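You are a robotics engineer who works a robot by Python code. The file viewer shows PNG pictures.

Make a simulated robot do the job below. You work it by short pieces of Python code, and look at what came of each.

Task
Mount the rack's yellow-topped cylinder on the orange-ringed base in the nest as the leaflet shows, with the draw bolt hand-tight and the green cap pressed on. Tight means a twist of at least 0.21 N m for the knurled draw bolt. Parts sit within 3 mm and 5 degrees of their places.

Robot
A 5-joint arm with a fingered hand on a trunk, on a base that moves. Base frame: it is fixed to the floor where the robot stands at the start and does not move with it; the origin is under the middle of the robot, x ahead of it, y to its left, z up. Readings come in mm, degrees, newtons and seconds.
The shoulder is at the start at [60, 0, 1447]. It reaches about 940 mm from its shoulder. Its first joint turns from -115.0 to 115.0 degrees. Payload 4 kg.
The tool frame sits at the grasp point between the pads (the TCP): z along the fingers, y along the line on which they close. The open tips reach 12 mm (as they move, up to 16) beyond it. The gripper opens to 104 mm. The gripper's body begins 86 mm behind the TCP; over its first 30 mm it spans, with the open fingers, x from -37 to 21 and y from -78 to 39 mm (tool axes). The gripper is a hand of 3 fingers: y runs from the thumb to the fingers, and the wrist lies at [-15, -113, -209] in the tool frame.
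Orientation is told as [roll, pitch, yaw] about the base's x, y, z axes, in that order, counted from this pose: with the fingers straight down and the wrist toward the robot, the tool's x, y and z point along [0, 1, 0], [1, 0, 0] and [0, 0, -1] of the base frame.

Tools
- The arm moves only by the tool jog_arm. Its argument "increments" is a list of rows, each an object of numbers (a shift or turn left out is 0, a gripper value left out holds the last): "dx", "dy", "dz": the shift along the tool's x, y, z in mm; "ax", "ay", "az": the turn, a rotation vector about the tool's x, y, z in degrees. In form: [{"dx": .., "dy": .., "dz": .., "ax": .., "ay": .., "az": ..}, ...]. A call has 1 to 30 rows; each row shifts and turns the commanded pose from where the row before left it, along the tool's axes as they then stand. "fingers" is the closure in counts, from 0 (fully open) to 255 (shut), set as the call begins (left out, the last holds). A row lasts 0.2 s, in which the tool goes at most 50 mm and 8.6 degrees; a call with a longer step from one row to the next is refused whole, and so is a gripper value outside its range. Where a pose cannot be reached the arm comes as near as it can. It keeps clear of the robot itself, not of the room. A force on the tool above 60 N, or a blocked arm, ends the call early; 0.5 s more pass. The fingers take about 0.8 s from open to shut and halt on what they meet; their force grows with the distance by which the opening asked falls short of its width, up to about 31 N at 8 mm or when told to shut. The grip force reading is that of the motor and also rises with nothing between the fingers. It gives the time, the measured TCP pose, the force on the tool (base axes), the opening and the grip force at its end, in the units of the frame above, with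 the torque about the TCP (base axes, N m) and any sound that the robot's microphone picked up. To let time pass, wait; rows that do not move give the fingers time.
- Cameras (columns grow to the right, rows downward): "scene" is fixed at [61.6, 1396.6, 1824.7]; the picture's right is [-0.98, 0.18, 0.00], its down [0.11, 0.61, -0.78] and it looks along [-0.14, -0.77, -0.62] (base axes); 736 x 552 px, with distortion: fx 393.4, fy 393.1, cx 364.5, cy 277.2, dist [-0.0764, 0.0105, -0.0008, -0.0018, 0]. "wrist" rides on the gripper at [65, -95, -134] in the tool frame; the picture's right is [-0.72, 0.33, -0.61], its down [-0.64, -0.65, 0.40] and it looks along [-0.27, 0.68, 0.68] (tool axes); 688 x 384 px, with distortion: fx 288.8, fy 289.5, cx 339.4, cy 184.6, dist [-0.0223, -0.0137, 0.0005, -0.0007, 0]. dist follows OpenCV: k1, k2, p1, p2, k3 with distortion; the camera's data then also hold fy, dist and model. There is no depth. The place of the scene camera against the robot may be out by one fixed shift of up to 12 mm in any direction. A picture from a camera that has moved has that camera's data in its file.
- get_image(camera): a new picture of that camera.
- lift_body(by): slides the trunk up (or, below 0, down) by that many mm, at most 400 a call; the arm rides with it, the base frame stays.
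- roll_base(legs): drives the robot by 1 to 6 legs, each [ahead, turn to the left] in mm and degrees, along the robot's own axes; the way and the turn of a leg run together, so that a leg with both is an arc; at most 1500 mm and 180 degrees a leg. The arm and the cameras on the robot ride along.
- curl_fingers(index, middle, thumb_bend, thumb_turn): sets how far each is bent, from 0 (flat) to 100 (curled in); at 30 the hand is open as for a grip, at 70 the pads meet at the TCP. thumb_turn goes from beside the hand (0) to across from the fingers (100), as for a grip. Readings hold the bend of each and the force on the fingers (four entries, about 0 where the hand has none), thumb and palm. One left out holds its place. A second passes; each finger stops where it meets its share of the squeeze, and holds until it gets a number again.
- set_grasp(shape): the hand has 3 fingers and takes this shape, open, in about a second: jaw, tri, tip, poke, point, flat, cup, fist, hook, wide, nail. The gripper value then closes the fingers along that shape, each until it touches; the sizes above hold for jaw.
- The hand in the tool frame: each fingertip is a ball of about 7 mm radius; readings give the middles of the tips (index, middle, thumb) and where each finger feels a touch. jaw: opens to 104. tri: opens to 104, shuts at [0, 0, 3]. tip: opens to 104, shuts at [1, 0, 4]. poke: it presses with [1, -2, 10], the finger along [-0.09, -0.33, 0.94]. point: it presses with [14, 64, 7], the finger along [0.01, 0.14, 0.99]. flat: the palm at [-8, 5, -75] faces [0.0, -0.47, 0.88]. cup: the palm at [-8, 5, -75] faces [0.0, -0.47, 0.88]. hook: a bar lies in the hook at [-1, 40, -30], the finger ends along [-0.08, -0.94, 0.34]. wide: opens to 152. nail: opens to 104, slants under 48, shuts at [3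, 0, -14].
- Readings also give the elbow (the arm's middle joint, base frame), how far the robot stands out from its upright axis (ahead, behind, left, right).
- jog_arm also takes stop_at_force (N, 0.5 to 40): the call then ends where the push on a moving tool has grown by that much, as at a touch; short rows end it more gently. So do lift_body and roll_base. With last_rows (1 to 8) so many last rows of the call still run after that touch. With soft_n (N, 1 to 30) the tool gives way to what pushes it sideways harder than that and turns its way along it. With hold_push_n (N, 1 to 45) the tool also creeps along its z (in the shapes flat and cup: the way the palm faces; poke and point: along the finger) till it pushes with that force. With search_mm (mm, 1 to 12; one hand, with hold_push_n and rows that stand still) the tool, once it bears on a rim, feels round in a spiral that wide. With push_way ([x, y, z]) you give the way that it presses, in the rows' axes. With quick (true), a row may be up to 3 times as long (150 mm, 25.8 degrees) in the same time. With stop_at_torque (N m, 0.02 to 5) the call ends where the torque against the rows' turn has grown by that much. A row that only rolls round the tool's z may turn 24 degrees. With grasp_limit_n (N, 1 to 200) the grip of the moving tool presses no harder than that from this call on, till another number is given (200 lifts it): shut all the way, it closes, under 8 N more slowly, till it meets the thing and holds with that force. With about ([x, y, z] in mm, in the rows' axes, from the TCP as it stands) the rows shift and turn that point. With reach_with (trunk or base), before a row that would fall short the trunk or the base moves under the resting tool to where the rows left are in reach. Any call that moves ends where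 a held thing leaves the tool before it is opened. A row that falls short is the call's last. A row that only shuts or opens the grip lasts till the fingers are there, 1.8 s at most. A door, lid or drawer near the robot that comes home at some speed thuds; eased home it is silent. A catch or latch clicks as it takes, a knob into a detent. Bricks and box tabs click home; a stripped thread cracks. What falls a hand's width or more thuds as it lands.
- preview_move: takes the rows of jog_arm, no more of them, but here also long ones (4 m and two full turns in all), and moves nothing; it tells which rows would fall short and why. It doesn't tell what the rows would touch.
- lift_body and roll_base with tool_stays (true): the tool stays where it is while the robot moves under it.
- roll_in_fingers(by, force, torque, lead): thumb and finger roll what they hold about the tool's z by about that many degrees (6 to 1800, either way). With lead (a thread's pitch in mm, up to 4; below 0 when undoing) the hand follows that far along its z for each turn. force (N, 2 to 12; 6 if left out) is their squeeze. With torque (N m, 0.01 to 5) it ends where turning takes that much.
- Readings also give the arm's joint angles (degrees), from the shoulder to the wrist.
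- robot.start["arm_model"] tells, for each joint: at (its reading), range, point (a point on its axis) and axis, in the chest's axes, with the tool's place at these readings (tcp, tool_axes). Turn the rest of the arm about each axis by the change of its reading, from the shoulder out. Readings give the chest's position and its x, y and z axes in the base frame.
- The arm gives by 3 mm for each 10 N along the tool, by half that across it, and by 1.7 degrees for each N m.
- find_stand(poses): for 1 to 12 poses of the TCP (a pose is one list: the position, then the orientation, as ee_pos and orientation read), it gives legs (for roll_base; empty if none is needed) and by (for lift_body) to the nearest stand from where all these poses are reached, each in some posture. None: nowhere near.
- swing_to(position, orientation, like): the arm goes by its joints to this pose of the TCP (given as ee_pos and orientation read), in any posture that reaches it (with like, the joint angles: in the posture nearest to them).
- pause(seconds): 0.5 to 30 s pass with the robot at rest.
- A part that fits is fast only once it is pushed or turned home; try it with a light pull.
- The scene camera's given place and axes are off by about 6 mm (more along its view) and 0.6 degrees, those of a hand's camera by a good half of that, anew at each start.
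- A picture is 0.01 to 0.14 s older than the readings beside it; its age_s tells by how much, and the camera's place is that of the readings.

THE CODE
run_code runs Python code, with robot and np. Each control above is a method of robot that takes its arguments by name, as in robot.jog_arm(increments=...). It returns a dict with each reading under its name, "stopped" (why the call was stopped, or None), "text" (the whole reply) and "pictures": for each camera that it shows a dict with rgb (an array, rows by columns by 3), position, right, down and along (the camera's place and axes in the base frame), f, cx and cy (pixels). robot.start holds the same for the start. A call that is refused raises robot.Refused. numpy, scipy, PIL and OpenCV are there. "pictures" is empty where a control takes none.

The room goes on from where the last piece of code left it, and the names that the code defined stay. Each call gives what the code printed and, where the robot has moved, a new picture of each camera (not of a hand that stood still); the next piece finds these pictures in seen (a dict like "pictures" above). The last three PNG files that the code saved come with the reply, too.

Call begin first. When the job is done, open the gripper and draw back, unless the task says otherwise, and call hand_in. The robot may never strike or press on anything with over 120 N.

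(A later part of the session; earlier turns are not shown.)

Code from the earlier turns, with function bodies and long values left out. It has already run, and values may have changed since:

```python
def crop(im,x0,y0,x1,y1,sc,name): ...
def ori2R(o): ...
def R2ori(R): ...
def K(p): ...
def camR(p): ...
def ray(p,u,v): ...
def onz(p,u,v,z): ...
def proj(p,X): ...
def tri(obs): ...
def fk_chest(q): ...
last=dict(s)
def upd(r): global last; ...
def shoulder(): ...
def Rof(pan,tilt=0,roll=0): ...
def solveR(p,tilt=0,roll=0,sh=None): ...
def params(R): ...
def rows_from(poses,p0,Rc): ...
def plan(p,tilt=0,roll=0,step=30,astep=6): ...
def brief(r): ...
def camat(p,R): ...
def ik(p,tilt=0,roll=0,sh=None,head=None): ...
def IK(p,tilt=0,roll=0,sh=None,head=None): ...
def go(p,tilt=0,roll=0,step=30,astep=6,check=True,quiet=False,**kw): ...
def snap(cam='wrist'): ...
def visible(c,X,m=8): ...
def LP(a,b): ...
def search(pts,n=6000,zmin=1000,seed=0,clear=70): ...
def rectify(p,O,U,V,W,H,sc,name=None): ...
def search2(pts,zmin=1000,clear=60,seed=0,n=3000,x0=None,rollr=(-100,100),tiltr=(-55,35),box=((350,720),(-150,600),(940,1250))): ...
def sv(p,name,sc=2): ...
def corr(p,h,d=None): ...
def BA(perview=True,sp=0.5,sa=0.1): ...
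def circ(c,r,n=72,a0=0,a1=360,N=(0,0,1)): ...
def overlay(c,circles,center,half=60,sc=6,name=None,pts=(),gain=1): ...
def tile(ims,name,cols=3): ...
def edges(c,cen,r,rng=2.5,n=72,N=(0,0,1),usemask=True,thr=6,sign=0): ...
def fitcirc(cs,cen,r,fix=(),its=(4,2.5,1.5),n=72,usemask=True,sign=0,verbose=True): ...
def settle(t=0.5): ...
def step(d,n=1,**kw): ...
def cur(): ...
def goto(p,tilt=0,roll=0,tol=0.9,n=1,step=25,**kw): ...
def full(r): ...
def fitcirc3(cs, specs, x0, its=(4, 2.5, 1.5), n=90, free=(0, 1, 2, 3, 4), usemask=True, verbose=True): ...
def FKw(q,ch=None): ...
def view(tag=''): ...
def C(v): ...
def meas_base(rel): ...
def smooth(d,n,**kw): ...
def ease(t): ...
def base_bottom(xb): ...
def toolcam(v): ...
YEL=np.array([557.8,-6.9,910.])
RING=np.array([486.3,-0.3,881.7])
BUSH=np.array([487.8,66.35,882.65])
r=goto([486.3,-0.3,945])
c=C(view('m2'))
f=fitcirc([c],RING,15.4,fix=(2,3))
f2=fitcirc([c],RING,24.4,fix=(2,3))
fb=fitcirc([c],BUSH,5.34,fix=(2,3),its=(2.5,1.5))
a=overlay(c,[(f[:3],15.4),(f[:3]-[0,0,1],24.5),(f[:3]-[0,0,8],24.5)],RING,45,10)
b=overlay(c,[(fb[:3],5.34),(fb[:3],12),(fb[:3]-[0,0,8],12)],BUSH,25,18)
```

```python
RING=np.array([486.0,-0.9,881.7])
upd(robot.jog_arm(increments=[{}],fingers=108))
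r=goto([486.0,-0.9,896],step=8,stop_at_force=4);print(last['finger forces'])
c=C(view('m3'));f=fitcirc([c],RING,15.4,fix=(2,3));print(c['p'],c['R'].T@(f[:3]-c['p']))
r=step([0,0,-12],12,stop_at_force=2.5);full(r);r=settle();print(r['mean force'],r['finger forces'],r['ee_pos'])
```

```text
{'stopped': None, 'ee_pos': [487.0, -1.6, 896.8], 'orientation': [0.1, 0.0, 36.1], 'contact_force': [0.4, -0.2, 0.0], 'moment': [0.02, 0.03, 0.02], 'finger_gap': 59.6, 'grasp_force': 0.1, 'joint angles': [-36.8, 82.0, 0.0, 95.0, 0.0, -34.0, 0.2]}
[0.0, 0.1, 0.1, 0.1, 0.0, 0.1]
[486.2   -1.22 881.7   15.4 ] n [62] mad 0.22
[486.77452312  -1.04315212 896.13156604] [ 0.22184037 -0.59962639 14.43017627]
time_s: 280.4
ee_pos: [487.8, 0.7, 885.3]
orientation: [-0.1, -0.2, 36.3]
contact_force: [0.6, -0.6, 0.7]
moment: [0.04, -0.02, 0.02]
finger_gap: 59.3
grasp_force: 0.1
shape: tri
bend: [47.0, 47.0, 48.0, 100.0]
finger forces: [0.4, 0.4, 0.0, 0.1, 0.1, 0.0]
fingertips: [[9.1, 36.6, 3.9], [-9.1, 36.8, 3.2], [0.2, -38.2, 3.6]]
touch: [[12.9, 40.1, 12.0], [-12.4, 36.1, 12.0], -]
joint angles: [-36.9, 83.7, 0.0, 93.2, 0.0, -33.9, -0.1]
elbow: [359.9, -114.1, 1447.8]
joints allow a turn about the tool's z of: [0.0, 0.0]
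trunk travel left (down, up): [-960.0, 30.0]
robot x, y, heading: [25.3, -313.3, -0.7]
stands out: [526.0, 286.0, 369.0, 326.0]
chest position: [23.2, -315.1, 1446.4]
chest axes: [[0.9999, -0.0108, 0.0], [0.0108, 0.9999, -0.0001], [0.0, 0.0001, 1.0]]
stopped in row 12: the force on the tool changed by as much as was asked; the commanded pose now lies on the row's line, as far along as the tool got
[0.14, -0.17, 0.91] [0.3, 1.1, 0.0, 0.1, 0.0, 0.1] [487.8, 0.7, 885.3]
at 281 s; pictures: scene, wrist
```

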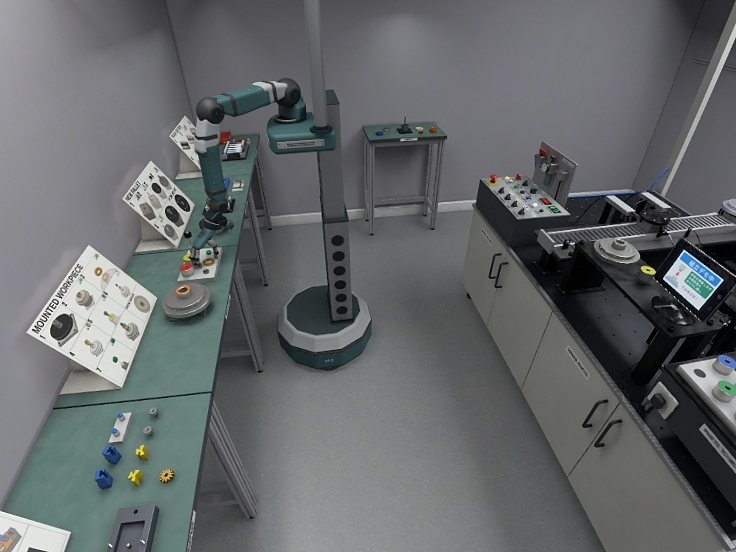

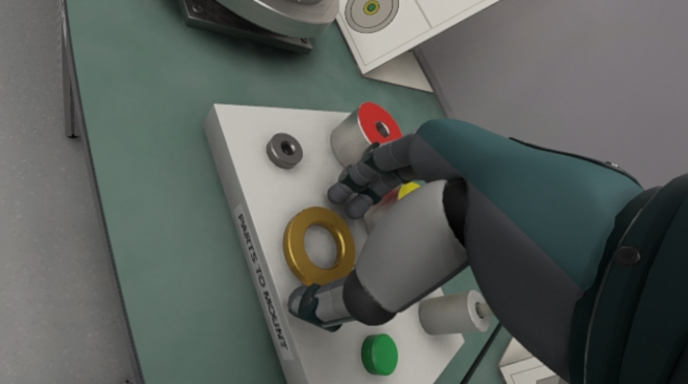

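```python
def fing(r): print({k:r.get(k) for k in ('stopped','ee_pos','mean force','finger_gap','grasp_force','finger forces','fingertips','touch')})
r=upd(robot.jog_arm(increments=[{}]*8,fingers=255,grasp_limit_n=7));fing(r)
RS=[(0,15.4),(-0.5,24.4)]
c=C(view('r1'));f=fitcirc([c],RING,15.4,fix=(2,3));print(c['p'],c['R'].T@(f[:3]-c['p']))
r=smooth([0,0,8],8);r=settle();fing(r)
c=C(view('r2'));f=fitcirc([c],f[:3]+[0,0,8],15.4,fix=(3,));print(c['p'],c['R'].T@(f[:3]-c['p']))
overlay(c,[(f[:3],15.4),(f[:3]-[0,0,1],24.5),(f[:3]-[0,0,8],24.5)],f[:3],70,7,'a.png',gain=1.3);
```

```text
{'stopped': None, 'ee_pos': [487.6, 0.5, 885.4], 'mean force': [0.64, 0.44, 1.54], 'finger_gap': 43.2, 'grasp_force': 6.7, 'finger forces': [3.5, 3.4, 0.1, 0.0, 6.1, 0.0], 'fingertips': [[8.9, 27.6, 4.1], [-8.3, 27.1, 4.8], [0.6, -31.1, 3.5]], 'touch': [[8.4, 23.5, 3.8], [-6.1, 23.5, 6.0], [0.0, -26.3, 3.8]]}
[486.35  -1.26 881.7   15.4 ] n [48] mad 0.2
[487.6155286   -0.89703657 885.48000128] [ 0.46436038 -1.24203681  3.77703456]
{'stopped': None, 'ee_pos': [486.6, -1.5, 892.2], 'mean force': [0.19, -0.26, -0.75], 'finger_gap': 36.5, 'grasp_force': 7.0, 'finger forces': [2.9, 2.6, 0.0, 0.1, 5.8, 0.0], 'fingertips': [[7.9, 24.4, 3.7], [-9.4, 22.7, 2.8], [0.5, -27.1, 3.3]], 'touch': [[7.3, 19.1, 4.3], [-5.5, 17.9, 4.5], [-2.7, -29.0, 11.6]]}
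[475.07  -1.96 905.66  15.4 ] n [15] mad 0.14
[486.78874179  -0.70393855 892.60740444] [  5.90278567 -10.16387317 -13.08200883]
at 286 s; pictures: scene, wrist, a.png
```

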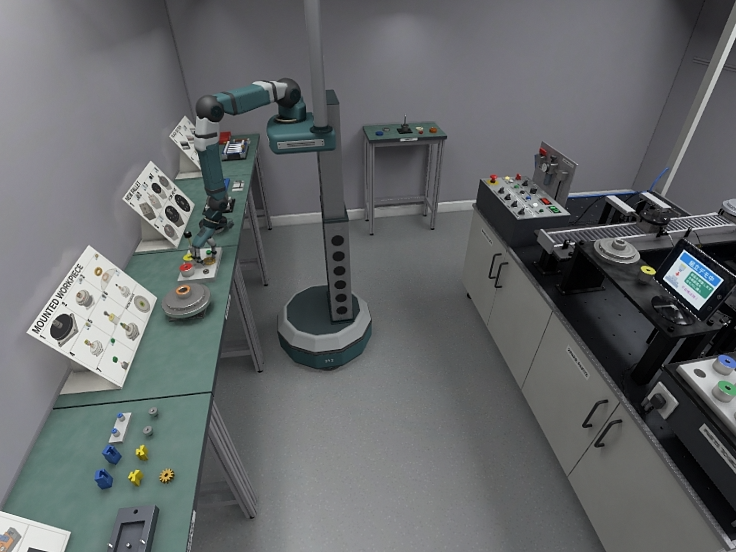

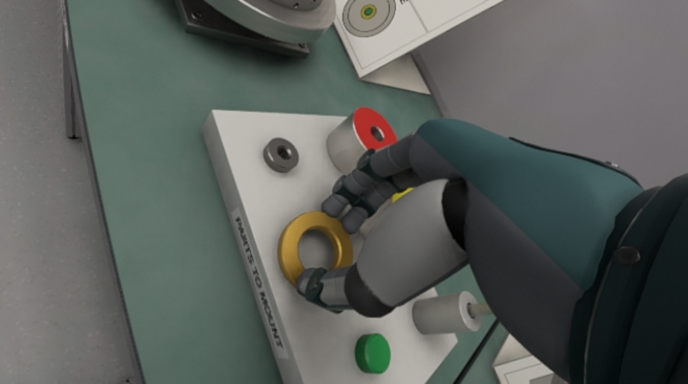

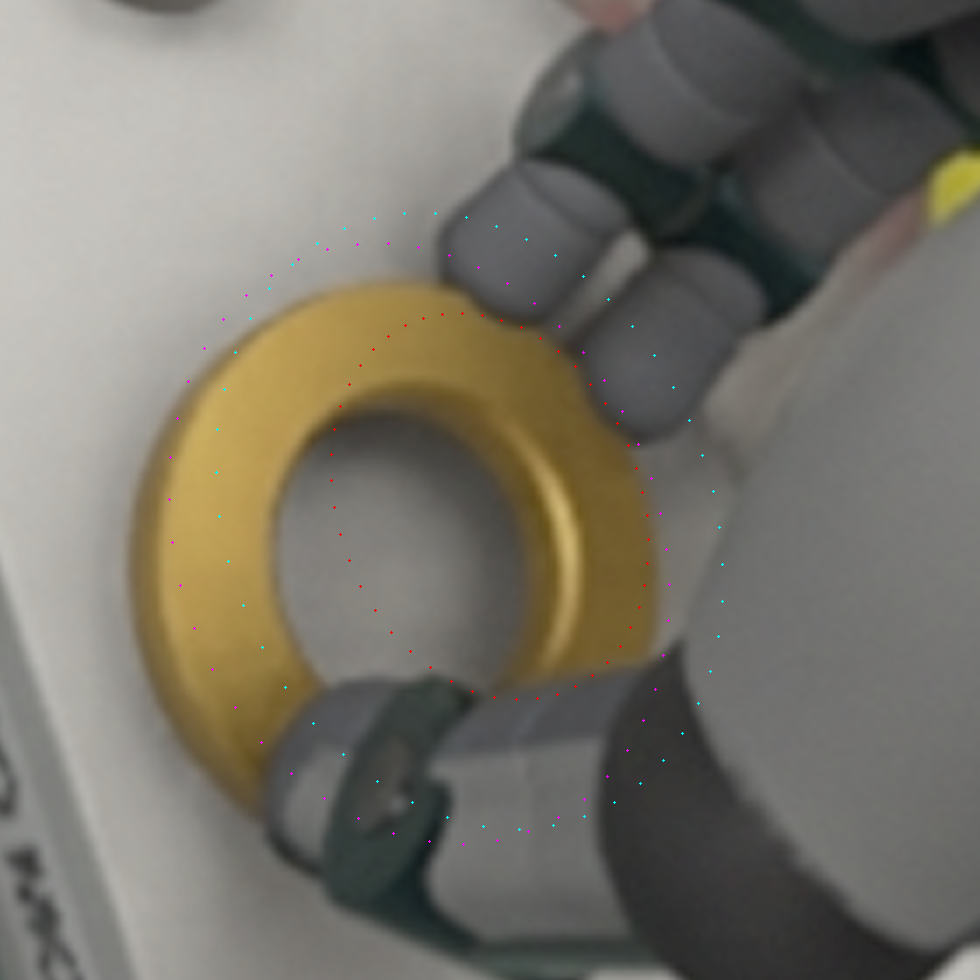

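```python
r=upd(robot.jog_arm(increments=[{}]*4,fingers=140));fing(r)
r=upd(robot.jog_arm(increments=[{}]*4,fingers=108));fing(r);print(r['text'].split('\n')[-1])
r=goto([486.0,-0.9,898],tilt=-1.0,step=8)
c=C(view('r3'));f=fitcirc([c],RING,15.4,fix=(2,3),its=(8,4,2.5,1.5));print(c['p'],c['R'].T@(f[:3]-c['p']))
overlay(c,[(f[:3],15.4),(f[:3]-[0,0,1],24.5),(f[:3]-[0,0,8],24.5)],f[:3],70,7,'a.png',gain=1.3);
```

```text
{'stopped': None, 'ee_pos': [486.6, -1.4, 892.4], 'mean force': [-0.05, -0.19, -0.09], 'finger_gap': 47.3, 'grasp_force': 0.0, 'finger forces': [0.0, 0.0, 0.0, 0.0, 0.0, 0.1], 'fingertips': [[9.1, 29.3, 4.5], [-7.9, 30.1, 4.3], [-0.1, -31.2, 3.2]], 'touch': None}
{'stopped': None, 'ee_pos': [486.6, -1.4, 892.4], 'mean force': [-0.08, 0.12, -0.22], 'finger_gap': 58.7, 'grasp_force': 0.0, 'finger forces': [0.0, 0.1, 0.1, 0.0, 0.0, 0.0], 'fingertips': [[9.3, 36.9, 3.6], [-8.1, 36.2, 5.2], [-0.2, -37.8, 2.8]], 'touch': None}
chest axes: [[0.9999, -0.0108, 0.0], [0.0108, 0.9999, -0.0002], [0.0, 0.0002, 1.0]]
{'stopped': None, 'ee_pos': [487.3, -1.9, 897.6], 'orientation': [-0.1, -1.2, 36.4], 'contact_force': [-0.3, 0.2, -0.5], 'moment': [0.01, 0.03, -0.02], 'finger_gap': 58.8, 'grasp_force': 0.0, 'joint angles': [-36.9, 81.9, 0.0, 95.8, 0.0, -35.8, -0.2]}
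[483.58  -3.16 881.7   15.4 ] n [61] mad 0.22
[486.54724898  -1.4699268  897.67117692] [ 0.42949909 -3.72403204 15.89594768]
at 292 s; pictures: scene, wrist, a.png
```

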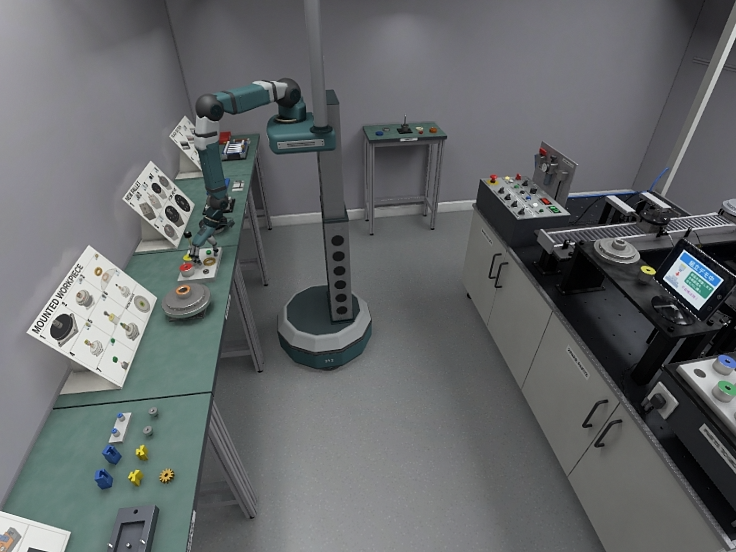

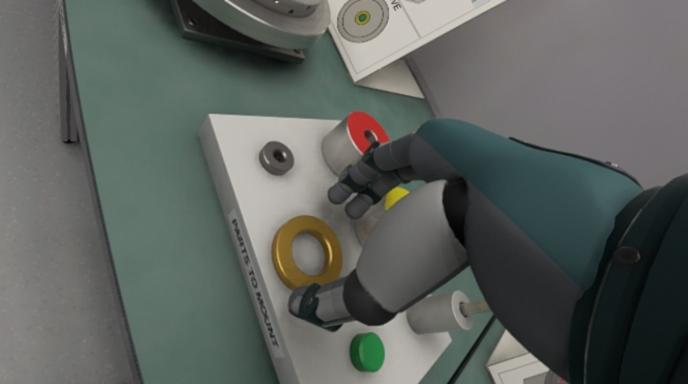

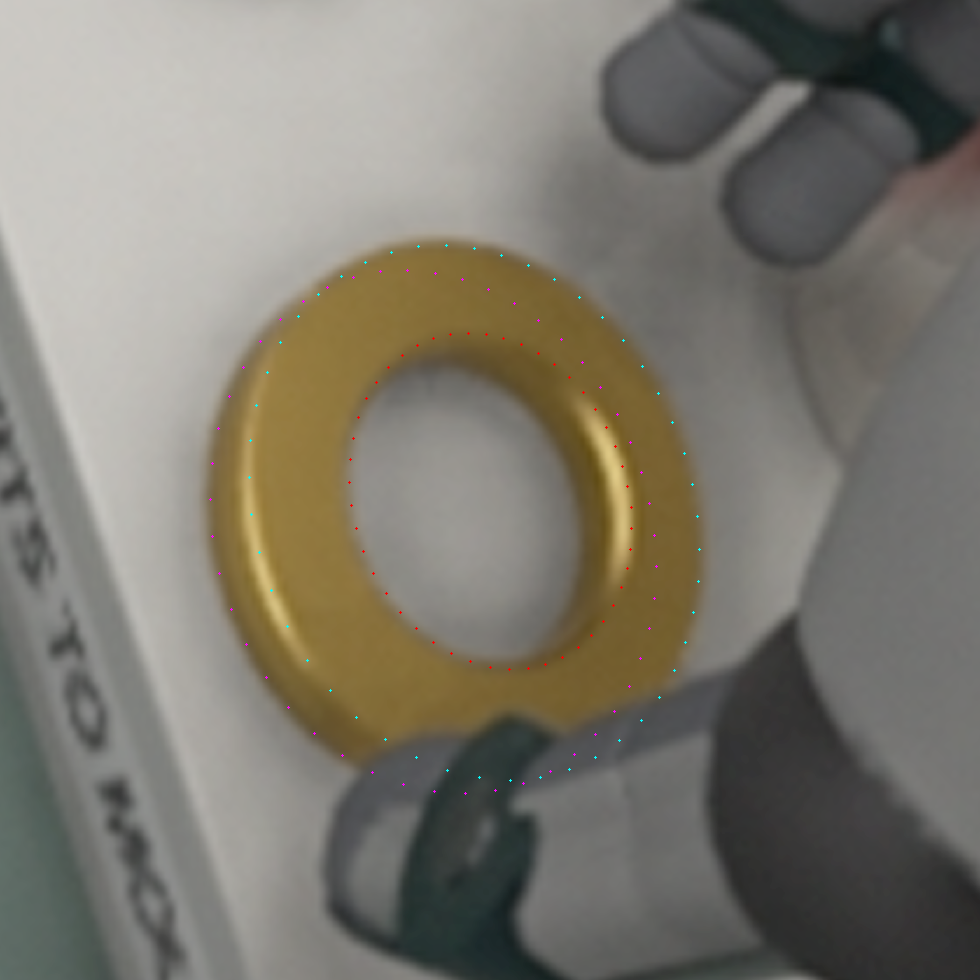

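```python
RING=f[:3].copy()
r=goto([RING[0]+0.3,RING[1]+0.2,890],tilt=-1.5,step=4,stop_at_force=4)
r=step([0,0,-7],7,stop_at_force=4);r=settle();fing(r)
r=upd(robot.jog_arm(increments=[{}]*5,hold_push_n=5));fing(r)
```

```text
{'stopped': None, 'ee_pos': [484.7, -3.4, 891.2], 'orientation': [-0.2, -1.4, 36.6], 'contact_force': [-0.5, 0.0, -0.1], 'moment': [-0.03, 0.0, 0.02], 'finger_gap': 58.8, 'grasp_force': 0.1, 'joint angles': [-36.9, 83.1, 0.0, 95.4, 0.0, -36.8, -0.4]}
{'stopped': None, 'ee_pos': [485.2, -2.6, 886.5], 'mean force': [0.11, 0.12, 0.67], 'finger_gap': 59.1, 'grasp_force': 0.2, 'finger forces': [0.1, 0.1, 0.0, 0.1, 1.5, 0.1], 'fingertips': [[9.3, 36.9, 3.6], [-8.1, 36.2, 5.2], [-0.2, -37.8, 2.8]], 'touch': [None, None, [4.2, -42.6, 11.5]]}
{'stopped': None, 'ee_pos': [485.4, -2.2, 886.2], 'mean force': [0.16, 0.07, 3.7], 'finger_gap': 59.3, 'grasp_force': 0.1, 'finger forces': [0.0, 0.0, 0.0, 0.1, 3.3, 0.0], 'fingertips': [[9.3, 36.9, 3.6], [-8.1, 36.2, 5.2], [-0.2, -37.8, 2.8]], 'touch': [None, None, [4.0, -41.9, 11.6]]}
at 298 s; pictures: scene, wrist
```

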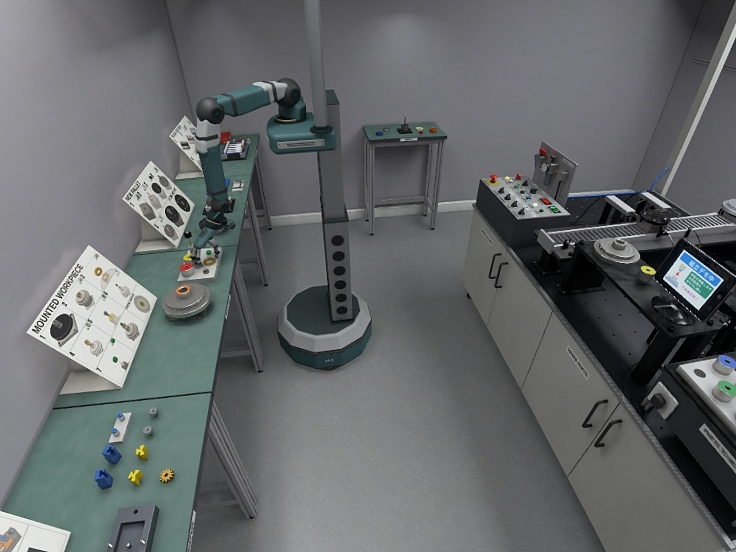

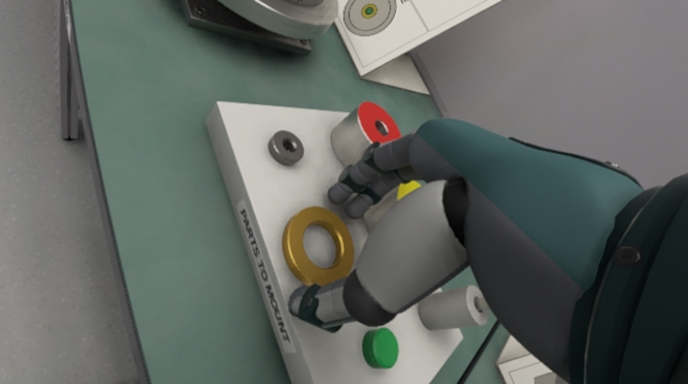

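```python
r=upd(robot.jog_arm(increments=[dict(ax=0.0,dy=-1.0,dz=-2),dict(ax=0.0)]));
p0,Rc=cur();x0=params(Rc);print(x0)
R1=Rof(x0[0],x0[1]+0.9,x0[2]);rows=rows_from([(p0,R1)],p0,Rc);print(rows)
r=upd(robot.jog_arm(increments=rows+[{}]));r=settle();brief(r)
r=upd(robot.jog_arm(increments=[{}]*10,hold_push_n=7));fing(r)
```

```text
[36.08345284 -1.20180263 -0.646679  ]
[{'dx': 0.0, 'dy': 0.0, 'dz': 0.0, 'ax': 0.8999427591957926, 'ay': 0.008112015360113224, 'az': -0.00611296199945789}]
{'stopped': None, 'ee_pos': [484.8, -4.5, 887.0], 'orientation': [-0.3, -0.5, 36.6], 'contact_force': [0.3, -0.6, -0.4], 'moment': [-0.01, 0.01, 0.03], 'finger_gap': 58.5, 'grasp_force': 0.1, 'joint angles': [-36.8, 83.6, 0.0, 94.4, 0.0, -35.4, -0.4]}
{'stopped': None, 'ee_pos': [484.1, -3.2, 884.9], 'mean force': [0.11, -0.09, 6.38], 'finger_gap': 59.8, 'grasp_force': 0.0, 'finger forces': [0.0, 0.0, 0.0, 0.1, 7.3, 0.1], 'fingertips': [[9.3, 36.9, 3.6], [-9.6, 37.6, 3.4], [-0.1, -38.5, 3.5]], 'touch': [None, None, [3.2, -42.4, 11.0]]}
at 303 s; pictures: scene, wrist
```

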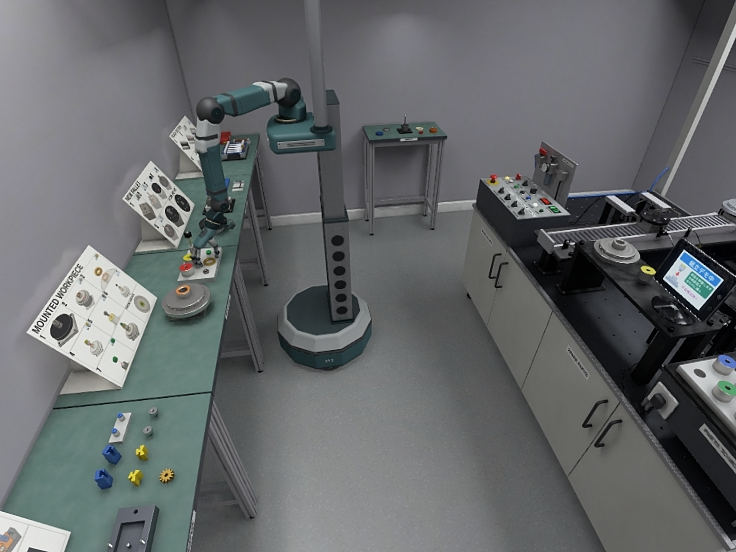

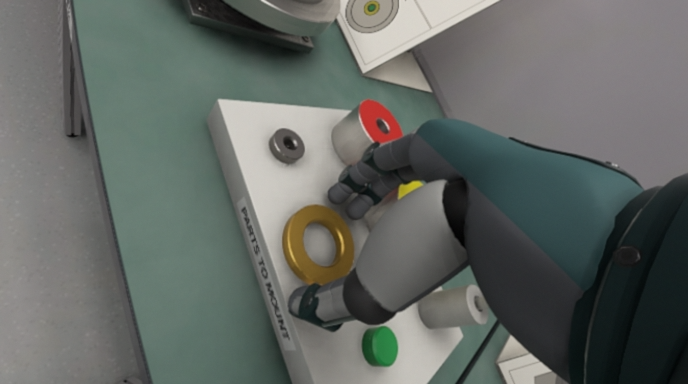

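```python
r=upd(robot.jog_arm(increments=[{}]*8,fingers=255,grasp_limit_n=5,hold_push_n=6));fing(r);brief(r)
for i in range(4):
    r=smooth([0,0,2],4);r=settle();fing(r)
c=C(view('r4'));xr,cc=fitcirc3([c],[(0,15.4),(-0.7,24.8)],c['p']+c['R']@np.array([0,-1,3.3]),free=(0,1,2));print(c['p'],c['R'].T@(xr[:3]-c['p']))
overlay(c,cc,xr[:3],70,7,'a.png',gain=1.3);
```

```text
{'stopped': None, 'ee_pos': [483.8, -3.4, 884.9], 'mean force': [-0.72, -0.6, 6.17], 'finger_gap': 45.6, 'grasp_force': 4.8, 'finger forces': [5.5, 0.0, 0.1, 0.0, 6.0, 0.0], 'fingertips': [[9.0, 26.2, 3.5], [-7.9, 29.4, 2.6], [-0.1, -33.2, 3.2]], 'touch': [[8.5, 22.9, 6.9], None, [0.4, -32.4, 6.4]]}
{'stopped': None, 'ee_pos': [483.8, -3.4, 884.9], 'orientation': [-0.2, -0.3, 36.5], 'contact_force': [-0.4, -0.4, 4.1], 'moment': [-0.05, 0.07, -0.02], 'finger_gap': 45.6, 'grasp_force': 4.8, 'joint angles': [-36.8, 83.7, 0.0, 94.1, 0.0, -35.2, -0.4]}
{'stopped': None, 'ee_pos': [483.6, -3.7, 885.0], 'mean force': [-0.05, 0.26, 2.83], 'finger_gap': 45.1, 'grasp_force': 5.1, 'finger forces': [4.9, 0.1, 0.1, 0.1, 5.3, 0.0], 'fingertips': [[9.0, 26.2, 3.5], [-7.9, 29.4, 2.6], [-0.1, -32.4, 2.7]], 'touch': [[9.1, 23.4, 6.7], None, [1.2, -30.9, 6.5]]}
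{'stopped': None, 'ee_pos': [483.5, -4.2, 886.5], 'mean force': [-0.31, 0.14, 0.2], 'finger_gap': 44.0, 'grasp_force': 4.5, 'finger forces': [3.6, 0.1, 0.1, 0.1, 4.1, 0.1], 'fingertips': [[9.0, 26.2, 3.5], [-7.5, 28.3, 2.3], [-1.0, -32.5, 3.6]], 'touch': [[7.2, 21.7, 5.9], None, [-1.9, -27.0, 5.4]]}
{'stopped': None, 'ee_pos': [484.4, -4.8, 891.7], 'mean force': [-0.22, -0.88, 6.47], 'finger_gap': 36.3, 'grasp_force': 5.4, 'finger forces': [3.3, 0.0, 0.0, 0.0, 4.6, 0.1], 'fingertips': [[8.8, 21.2, 3.5], [-9.3, 24.7, 2.8], [0.2, -24.7, 3.4]], 'touch': [[7.8, 21.3, 10.1], None, [-0.8, -25.2, 9.2]]}
{'stopped': None, 'ee_pos': [485.1, -4.0, 891.4], 'mean force': [0.32, -0.62, 1.12], 'finger_gap': 35.6, 'grasp_force': 5.0, 'finger forces': [1.8, 0.1, 0.0, 0.1, 2.5, 0.0], 'fingertips': [[8.8, 21.2, 3.5], [-9.3, 24.7, 2.8], [0.2, -24.7, 3.4]], 'touch': [[7.3, 22.0, 11.1], None, [-2.3, -25.4, 10.3]]}
[481.61  -4.25 892.48   0.     0.  ] n [32, 11] mad 0.44
[484.82035077  -4.50469579 892.35725043] [ 2.12045648 -2.42311867 -0.15468238]
at 311 s; pictures: scene, wrist, a.png
```

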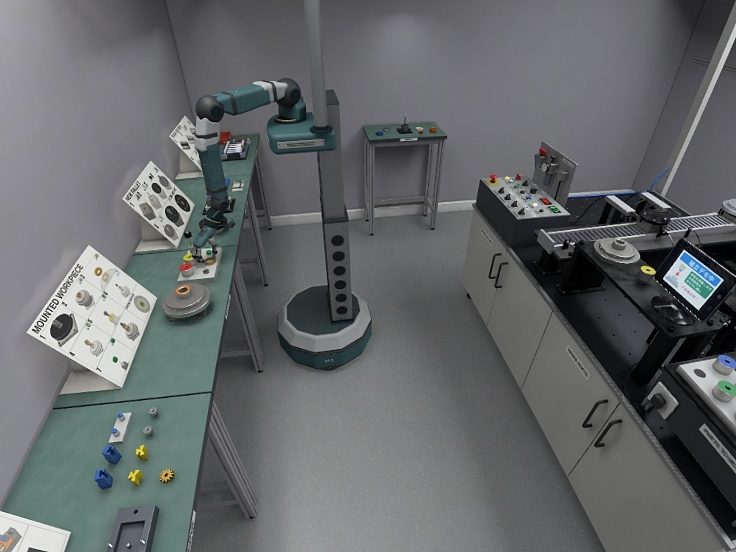

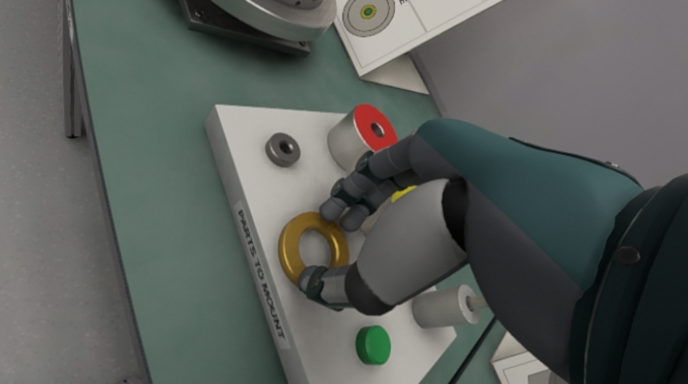

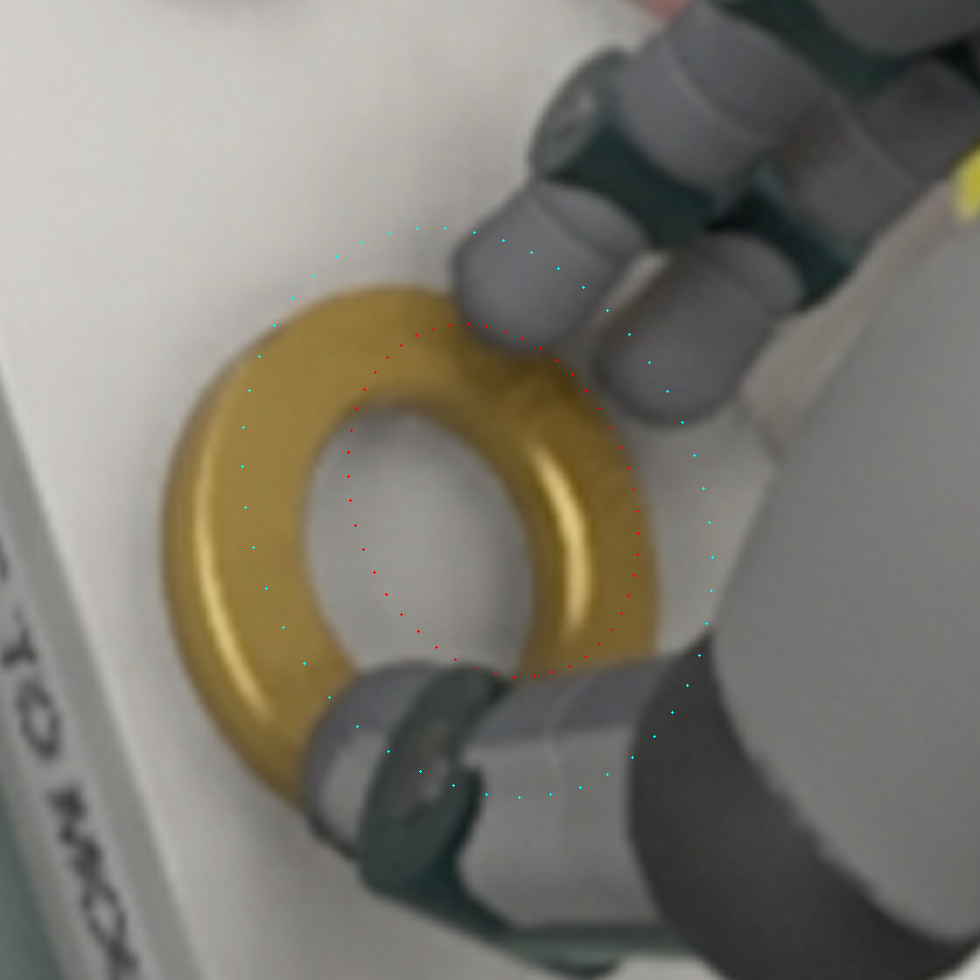

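```python
r=upd(robot.jog_arm(increments=[dict(dz=-1.5),dict(dz=-2),dict(dz=-3),dict(dz=-3),{}],fingers=140));fing(r)
r=go([470,-14,945],step=10,quiet=True)
upd(robot.set_grasp(shape='nail'));r=upd(robot.jog_arm(increments=[{}]*4,fingers=200));fing(r)
c=C(view('r5'));f=fitcirc([c],RING,15.4,fix=(2,3),its=(8,4,2.5,1.5));f2=fitcirc([c],f[:3]-[0,0,1],24.8,fix=(2,));print(c['p'])
overlay(c,[(f[:3],15.4),(f[:3]-[0,0,1],24.8),(f[:3]-[0,0,8],24.8)],f[:3],90,5,'a.png',gain=1.3);
```

```text
{'stopped': None, 'ee_pos': [482.3, -3.7, 900.5], 'mean force': None, 'finger_gap': 46.1, 'grasp_force': 0.0, 'finger forces': [0.0, 0.0, 0.0, 0.0, 0.0, 0.0], 'fingertips': [[9.1, 29.6, 4.4], [-7.9, 29.6, 3.9], [-0.4, -31.5, 2.9]], 'touch': None}
{'stopped': None, 'ee_pos': [470.1, -14.6, 942.1], 'mean force': [0.07, -0.02, 0.08], 'finger_gap': 22.2, 'grasp_force': 0.1, 'finger forces': [0.0, 0.0, 0.0, 0.1, 0.0, 0.0], 'fingertips': [[2.8, 18.3, -13.3], [-9.1, -3.9, -47.1], [1.7, -19.1, -14.6]], 'touch': None}
[482.95  -5.85 881.7   15.4 ] n [61] mad 0.2
[482.45  -5.72 880.7   25.19] n [63] mad 0.23
[470.60898441 -14.55820242 942.91128328]
at 318 s; pictures: scene, wrist, a.png
```

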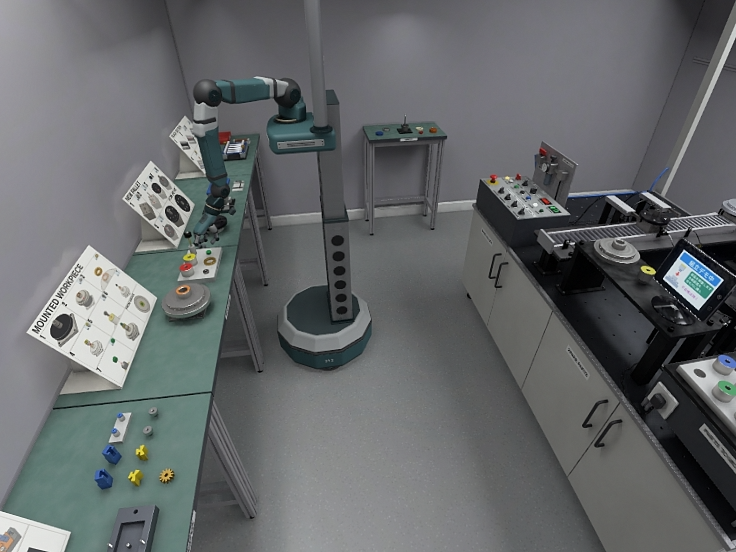

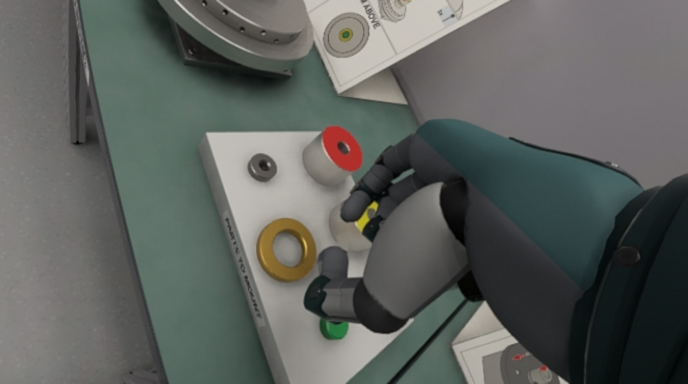

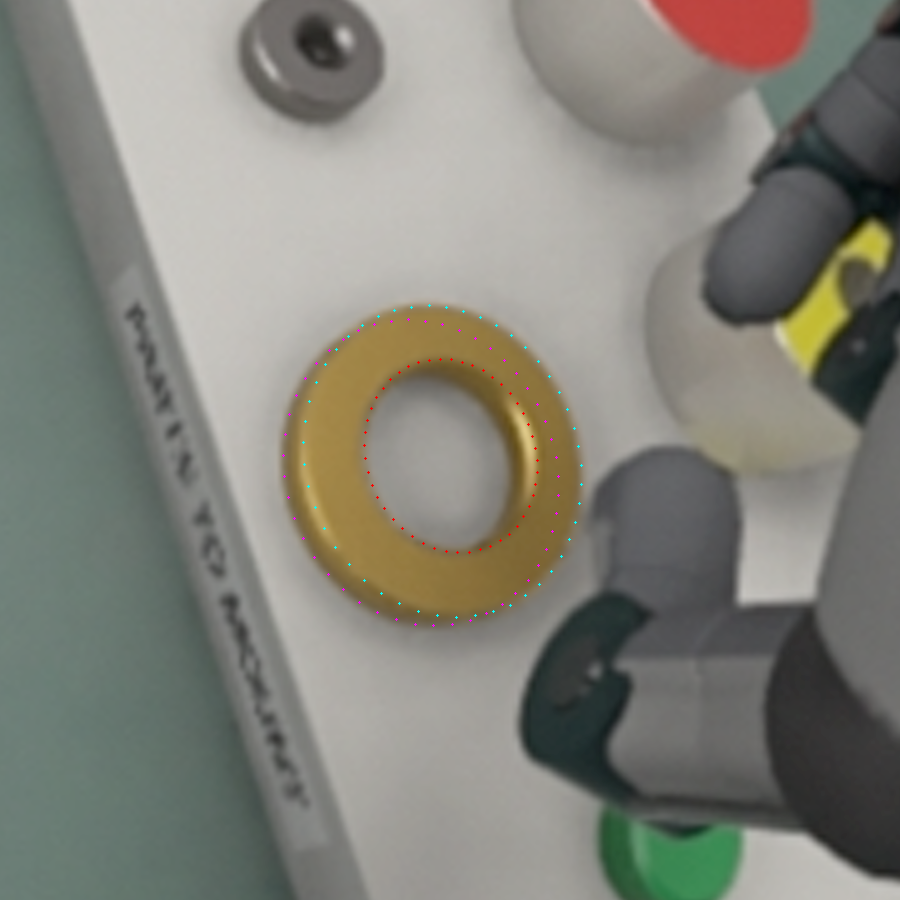

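```python
RING=np.array([482.7,-5.8,881.2])
def tcp_for(target,rel,tilt=0,roll=0):
    p=np.array(target,float)
    for _ in range(4):
        R,_=solveR(p,tilt,roll);p=np.array(target,float)-R@np.array(rel,float)
    return p
upd(robot.jog_arm(increments=[{}]*2,fingers=206))
p=tcp_for(RING,[2.4,19.6,0]);print(p)
r=goto([p[0],p[1],882],step=8,stop_at_force=4);fing(r)
c=C(view('r6'));f=fitcirc([c],RING,15.4,fix=(2,3),usemask=False);print(c['p'],c['R'].T@(f[:3]-c['p']))
overlay(c,[(f[:3],15.4),(f[:3]-[0,0,1],24.8)],f[:3],90,5,'a.png',gain=1.3);
```

```text
[468.21819357 -19.22375814 881.2       ]
{'stopped': None, 'ee_pos': [467.8, -19.9, 882.1], 'orientation': [0.0, 0.2, 35.8], 'contact_force': [0.2, 0.7, 0.2], 'moment': [-0.01, -0.04, -0.01], 'finger_gap': 20.1, 'grasp_force': 0.1, 'joint angles': [-36.4, 83.9, 0.0, 97.5, 0.0, -38.2, 0.0]}
{'stopped': None, 'ee_pos': [467.8, -19.9, 882.1], 'mean force': [-0.05, -0.35, -0.07], 'finger_gap': 20.1, 'grasp_force': 0.1, 'finger forces': [0.1, 0.1, 0.0, 0.0, 0.0, 0.0], 'fingertips': [[2.9, 17.1, -14.1], [-9.1, -3.9, -47.1], [2.0, -18.6, -15.4]], 'touch': None}
[484.15  -5.01 881.2   15.4 ] n [59] mad 0.23
[467.98184526 -19.76620901 882.21304128] [ 2.51424071 21.7494259   0.97508288]
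at 324 s; pictures: scene, wrist, a.png
```

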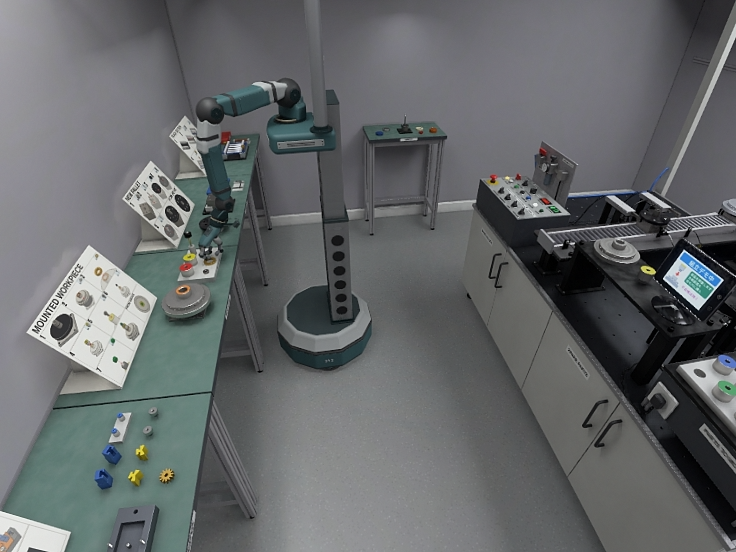

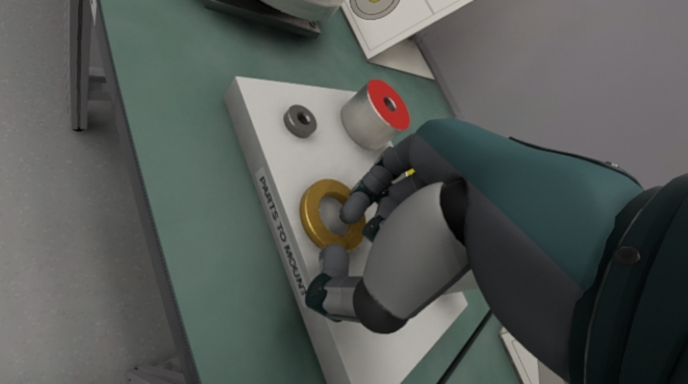

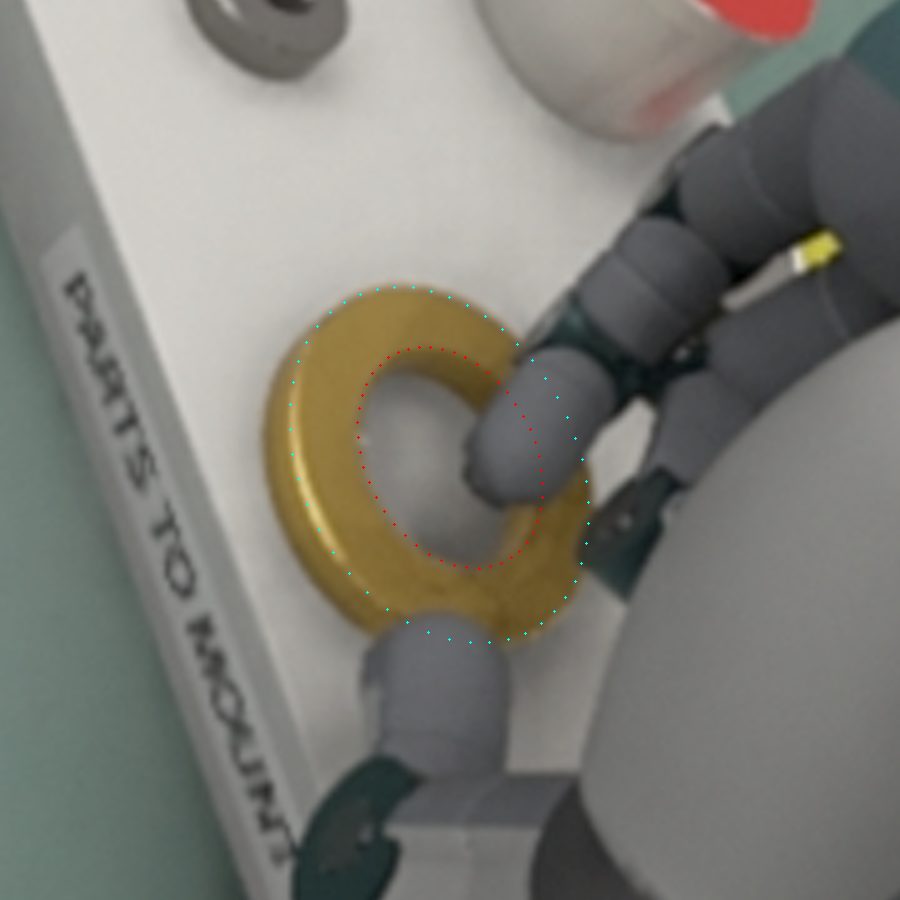

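```python
r=step([0.5,0.4,-20],16,stop_at_force=2.5);print(r['stopped']);r=settle();fing(r)
r=upd(robot.jog_arm(increments=[{}]*4,hold_push_n=3));fing(r)
```

```text
stopped in row 10: the force on the tool changed by as much as was asked; the commanded pose now lies on the row's line, as far along as the tool got
{'stopped': None, 'ee_pos': [467.7, -20.3, 871.5], 'mean force': [-0.31, -0.19, 1.0], 'finger_gap': 19.7, 'grasp_force': 0.1, 'finger forces': [1.0, 0.0, 0.0, 0.0, 0.0, 0.0], 'fingertips': [[3.2, 17.6, -13.0], [-9.1, -3.9, -47.1], [2.0, -18.6, -15.4]], 'touch': [[-2.0, 35.8, -16.3], None, None]}
{'stopped': None, 'ee_pos': [465.9, -20.2, 870.0], 'mean force': [-0.37, -0.46, 2.39], 'finger_gap': 20.4, 'grasp_force': 0.0, 'finger forces': [2.8, 0.0, 0.1, 0.0, 0.1, 0.1], 'fingertips': [[2.7, 17.2, -14.3], [-9.1, -3.9, -47.1], [2.0, -18.6, -15.4]], 'touch': [[-0.9, 37.0, -13.8], None, None]}
at 328 s; pictures: scene, wrist
```

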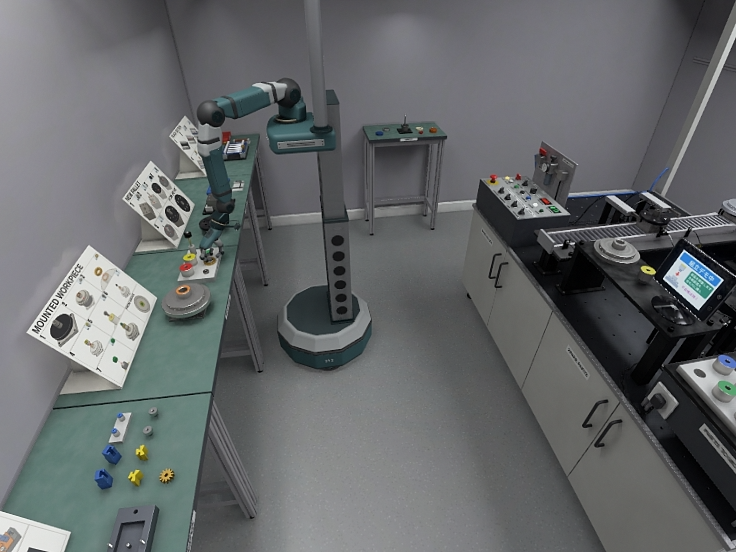

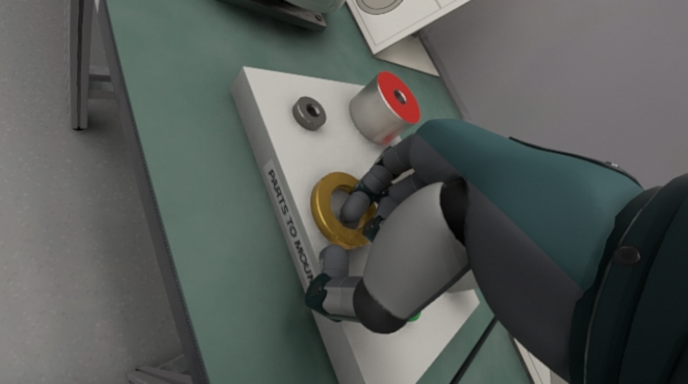

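```python
c=C(view('r7'));fing(last);xr,cc=fitcirc3([c],[(0,15.4),(-0.7,24.8)],RING+[1,.5,0],usemask=False,free=(0,1));print(c['p'],c['R'].T@(xr[:3]-c['p']))
overlay(c,cc,xr[:3],70,7,'a.png',gain=1.3,pts=[c['p']+c['R']@np.array(last['touch'][0])]);
```

```text
{'stopped': None, 'ee_pos': [466.0, -20.3, 870.1], 'mean force': [-0.83, -0.88, 2.31], 'finger_gap': 20.2, 'grasp_force': 0.0, 'finger forces': [2.9, 0.0, 0.0, 0.0, 0.0, 0.0], 'fingertips': [[2.7, 17.2, -14.3], [-9.1, -3.9, -47.1], [2.0, -18.6, -15.4]], 'touch': [[-0.7, 36.5, -14.0], None, None]}
[483.62  -5.68 881.2    0.     0.  ] n [70, 55] mad 0.3
[466.57975784 -20.39217006 870.84580942] [  1.9812351   22.42281433 -10.35074844]
at 329 s; pictures: scene, wrist, a.png
```

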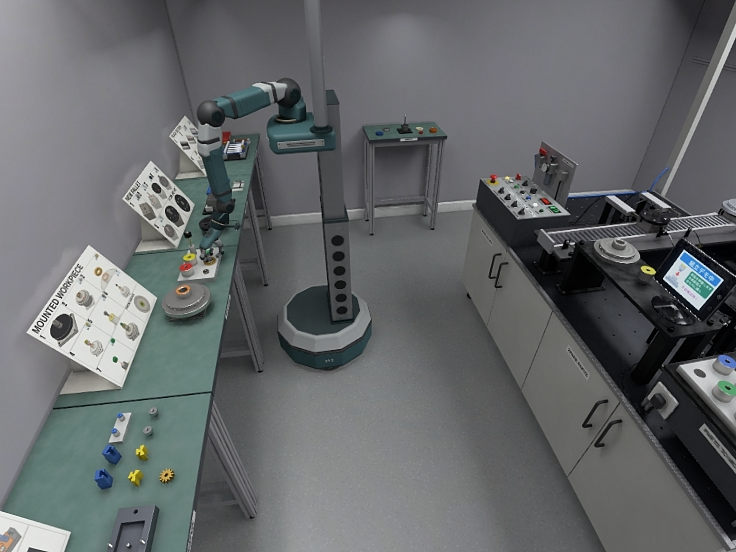

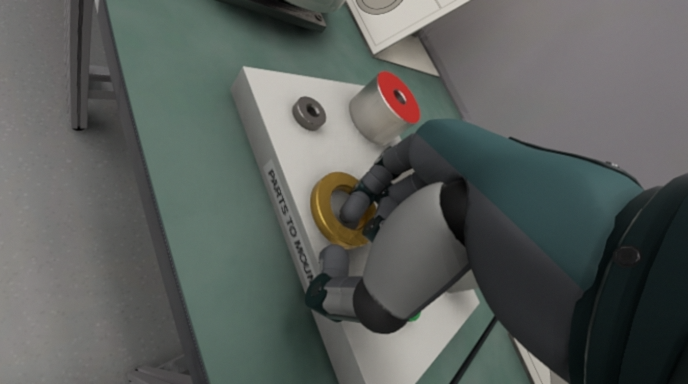

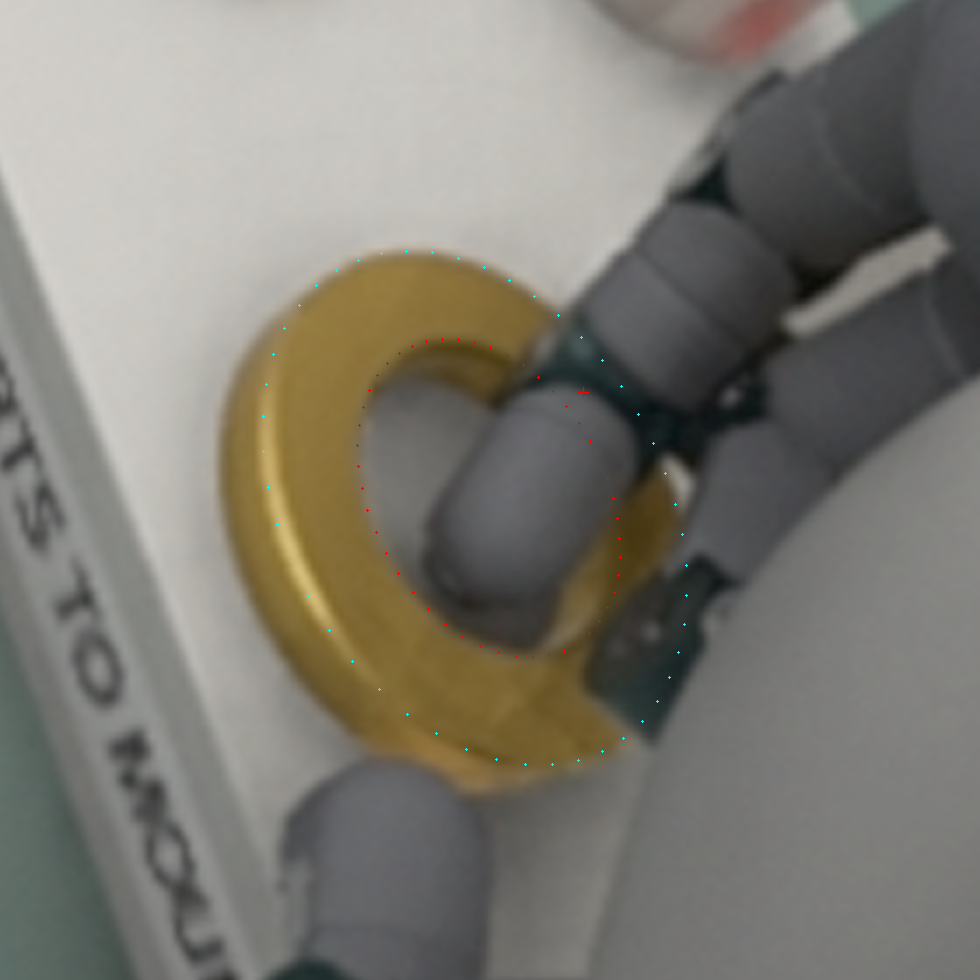

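```python
r=step([0,0,30],5)
RING=np.array([483.2,-5.7,881.])
r=goto([RING[0],RING[1],915],step=10)
ims=[]
for f_ in (105,112,120,128,136,144):
    r=upd(robot.jog_arm(increments=[{}]*3,fingers=f_));v=view(f'nail{f_}');print(f_,r['finger_gap'],r['fingertips'],r['bend'])
    ims.append(overlay(toolcam(v),[],[0,0,-10],75,4,gain=1.5,pts=[v['tips'][0],v['tips'][2]]))
tile(ims,'a.png')
```

```text
{'stopped': None, 'ee_pos': [483.1, -6.0, 914.5], 'orientation': [-0.2, -0.2, 36.4], 'contact_force': [0.1, 0.1, -0.2], 'moment': [0.02, -0.01, -0.03], 'finger_gap': 20.2, 'grasp_force': 0.0, 'joint angles': [-36.7, 78.8, 0.0, 99.1, 0.0, -35.1, -0.4]}
105 61.3 [[-0.1, 37.9, -4.5], [-9.1, -3.9, -47.1], [0.3, -38.6, -5.3]] [50.0, 93.0, 38.0, 100.0]
112 60.9 [[0.1, 30.4, -5.5], [-9.4, -4.5, -53.0], [0.4, -33.1, -5.0]] [55.0, 97.0, 38.0, 100.0]
120 57.1 [[-0.5, 30.9, -7.3], [-9.0, -4.2, -52.5], [-0.7, -31.7, -7.8]] [57.0, 97.0, 37.0, 100.0]
128 53.5 [[0.3, 29.0, -9.8], [-9.4, -4.1, -53.1], [0.2, -30.1, -10.5]] [60.0, 97.0, 37.0, 100.0]
136 48.0 [[0.7, 30.3, -13.5], [-8.5, -3.8, -47.0], [0.0, -30.5, -14.2]] [60.0, 93.0, 39.0, 100.0]
144 43.9 [[1.0, 30.1, -12.9], [-8.5, -3.8, -47.0], [-0.3, -29.4, -13.4]] [61.0, 93.0, 40.0, 100.0]
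at 342 s; pictures: scene, wrist, a.png
```

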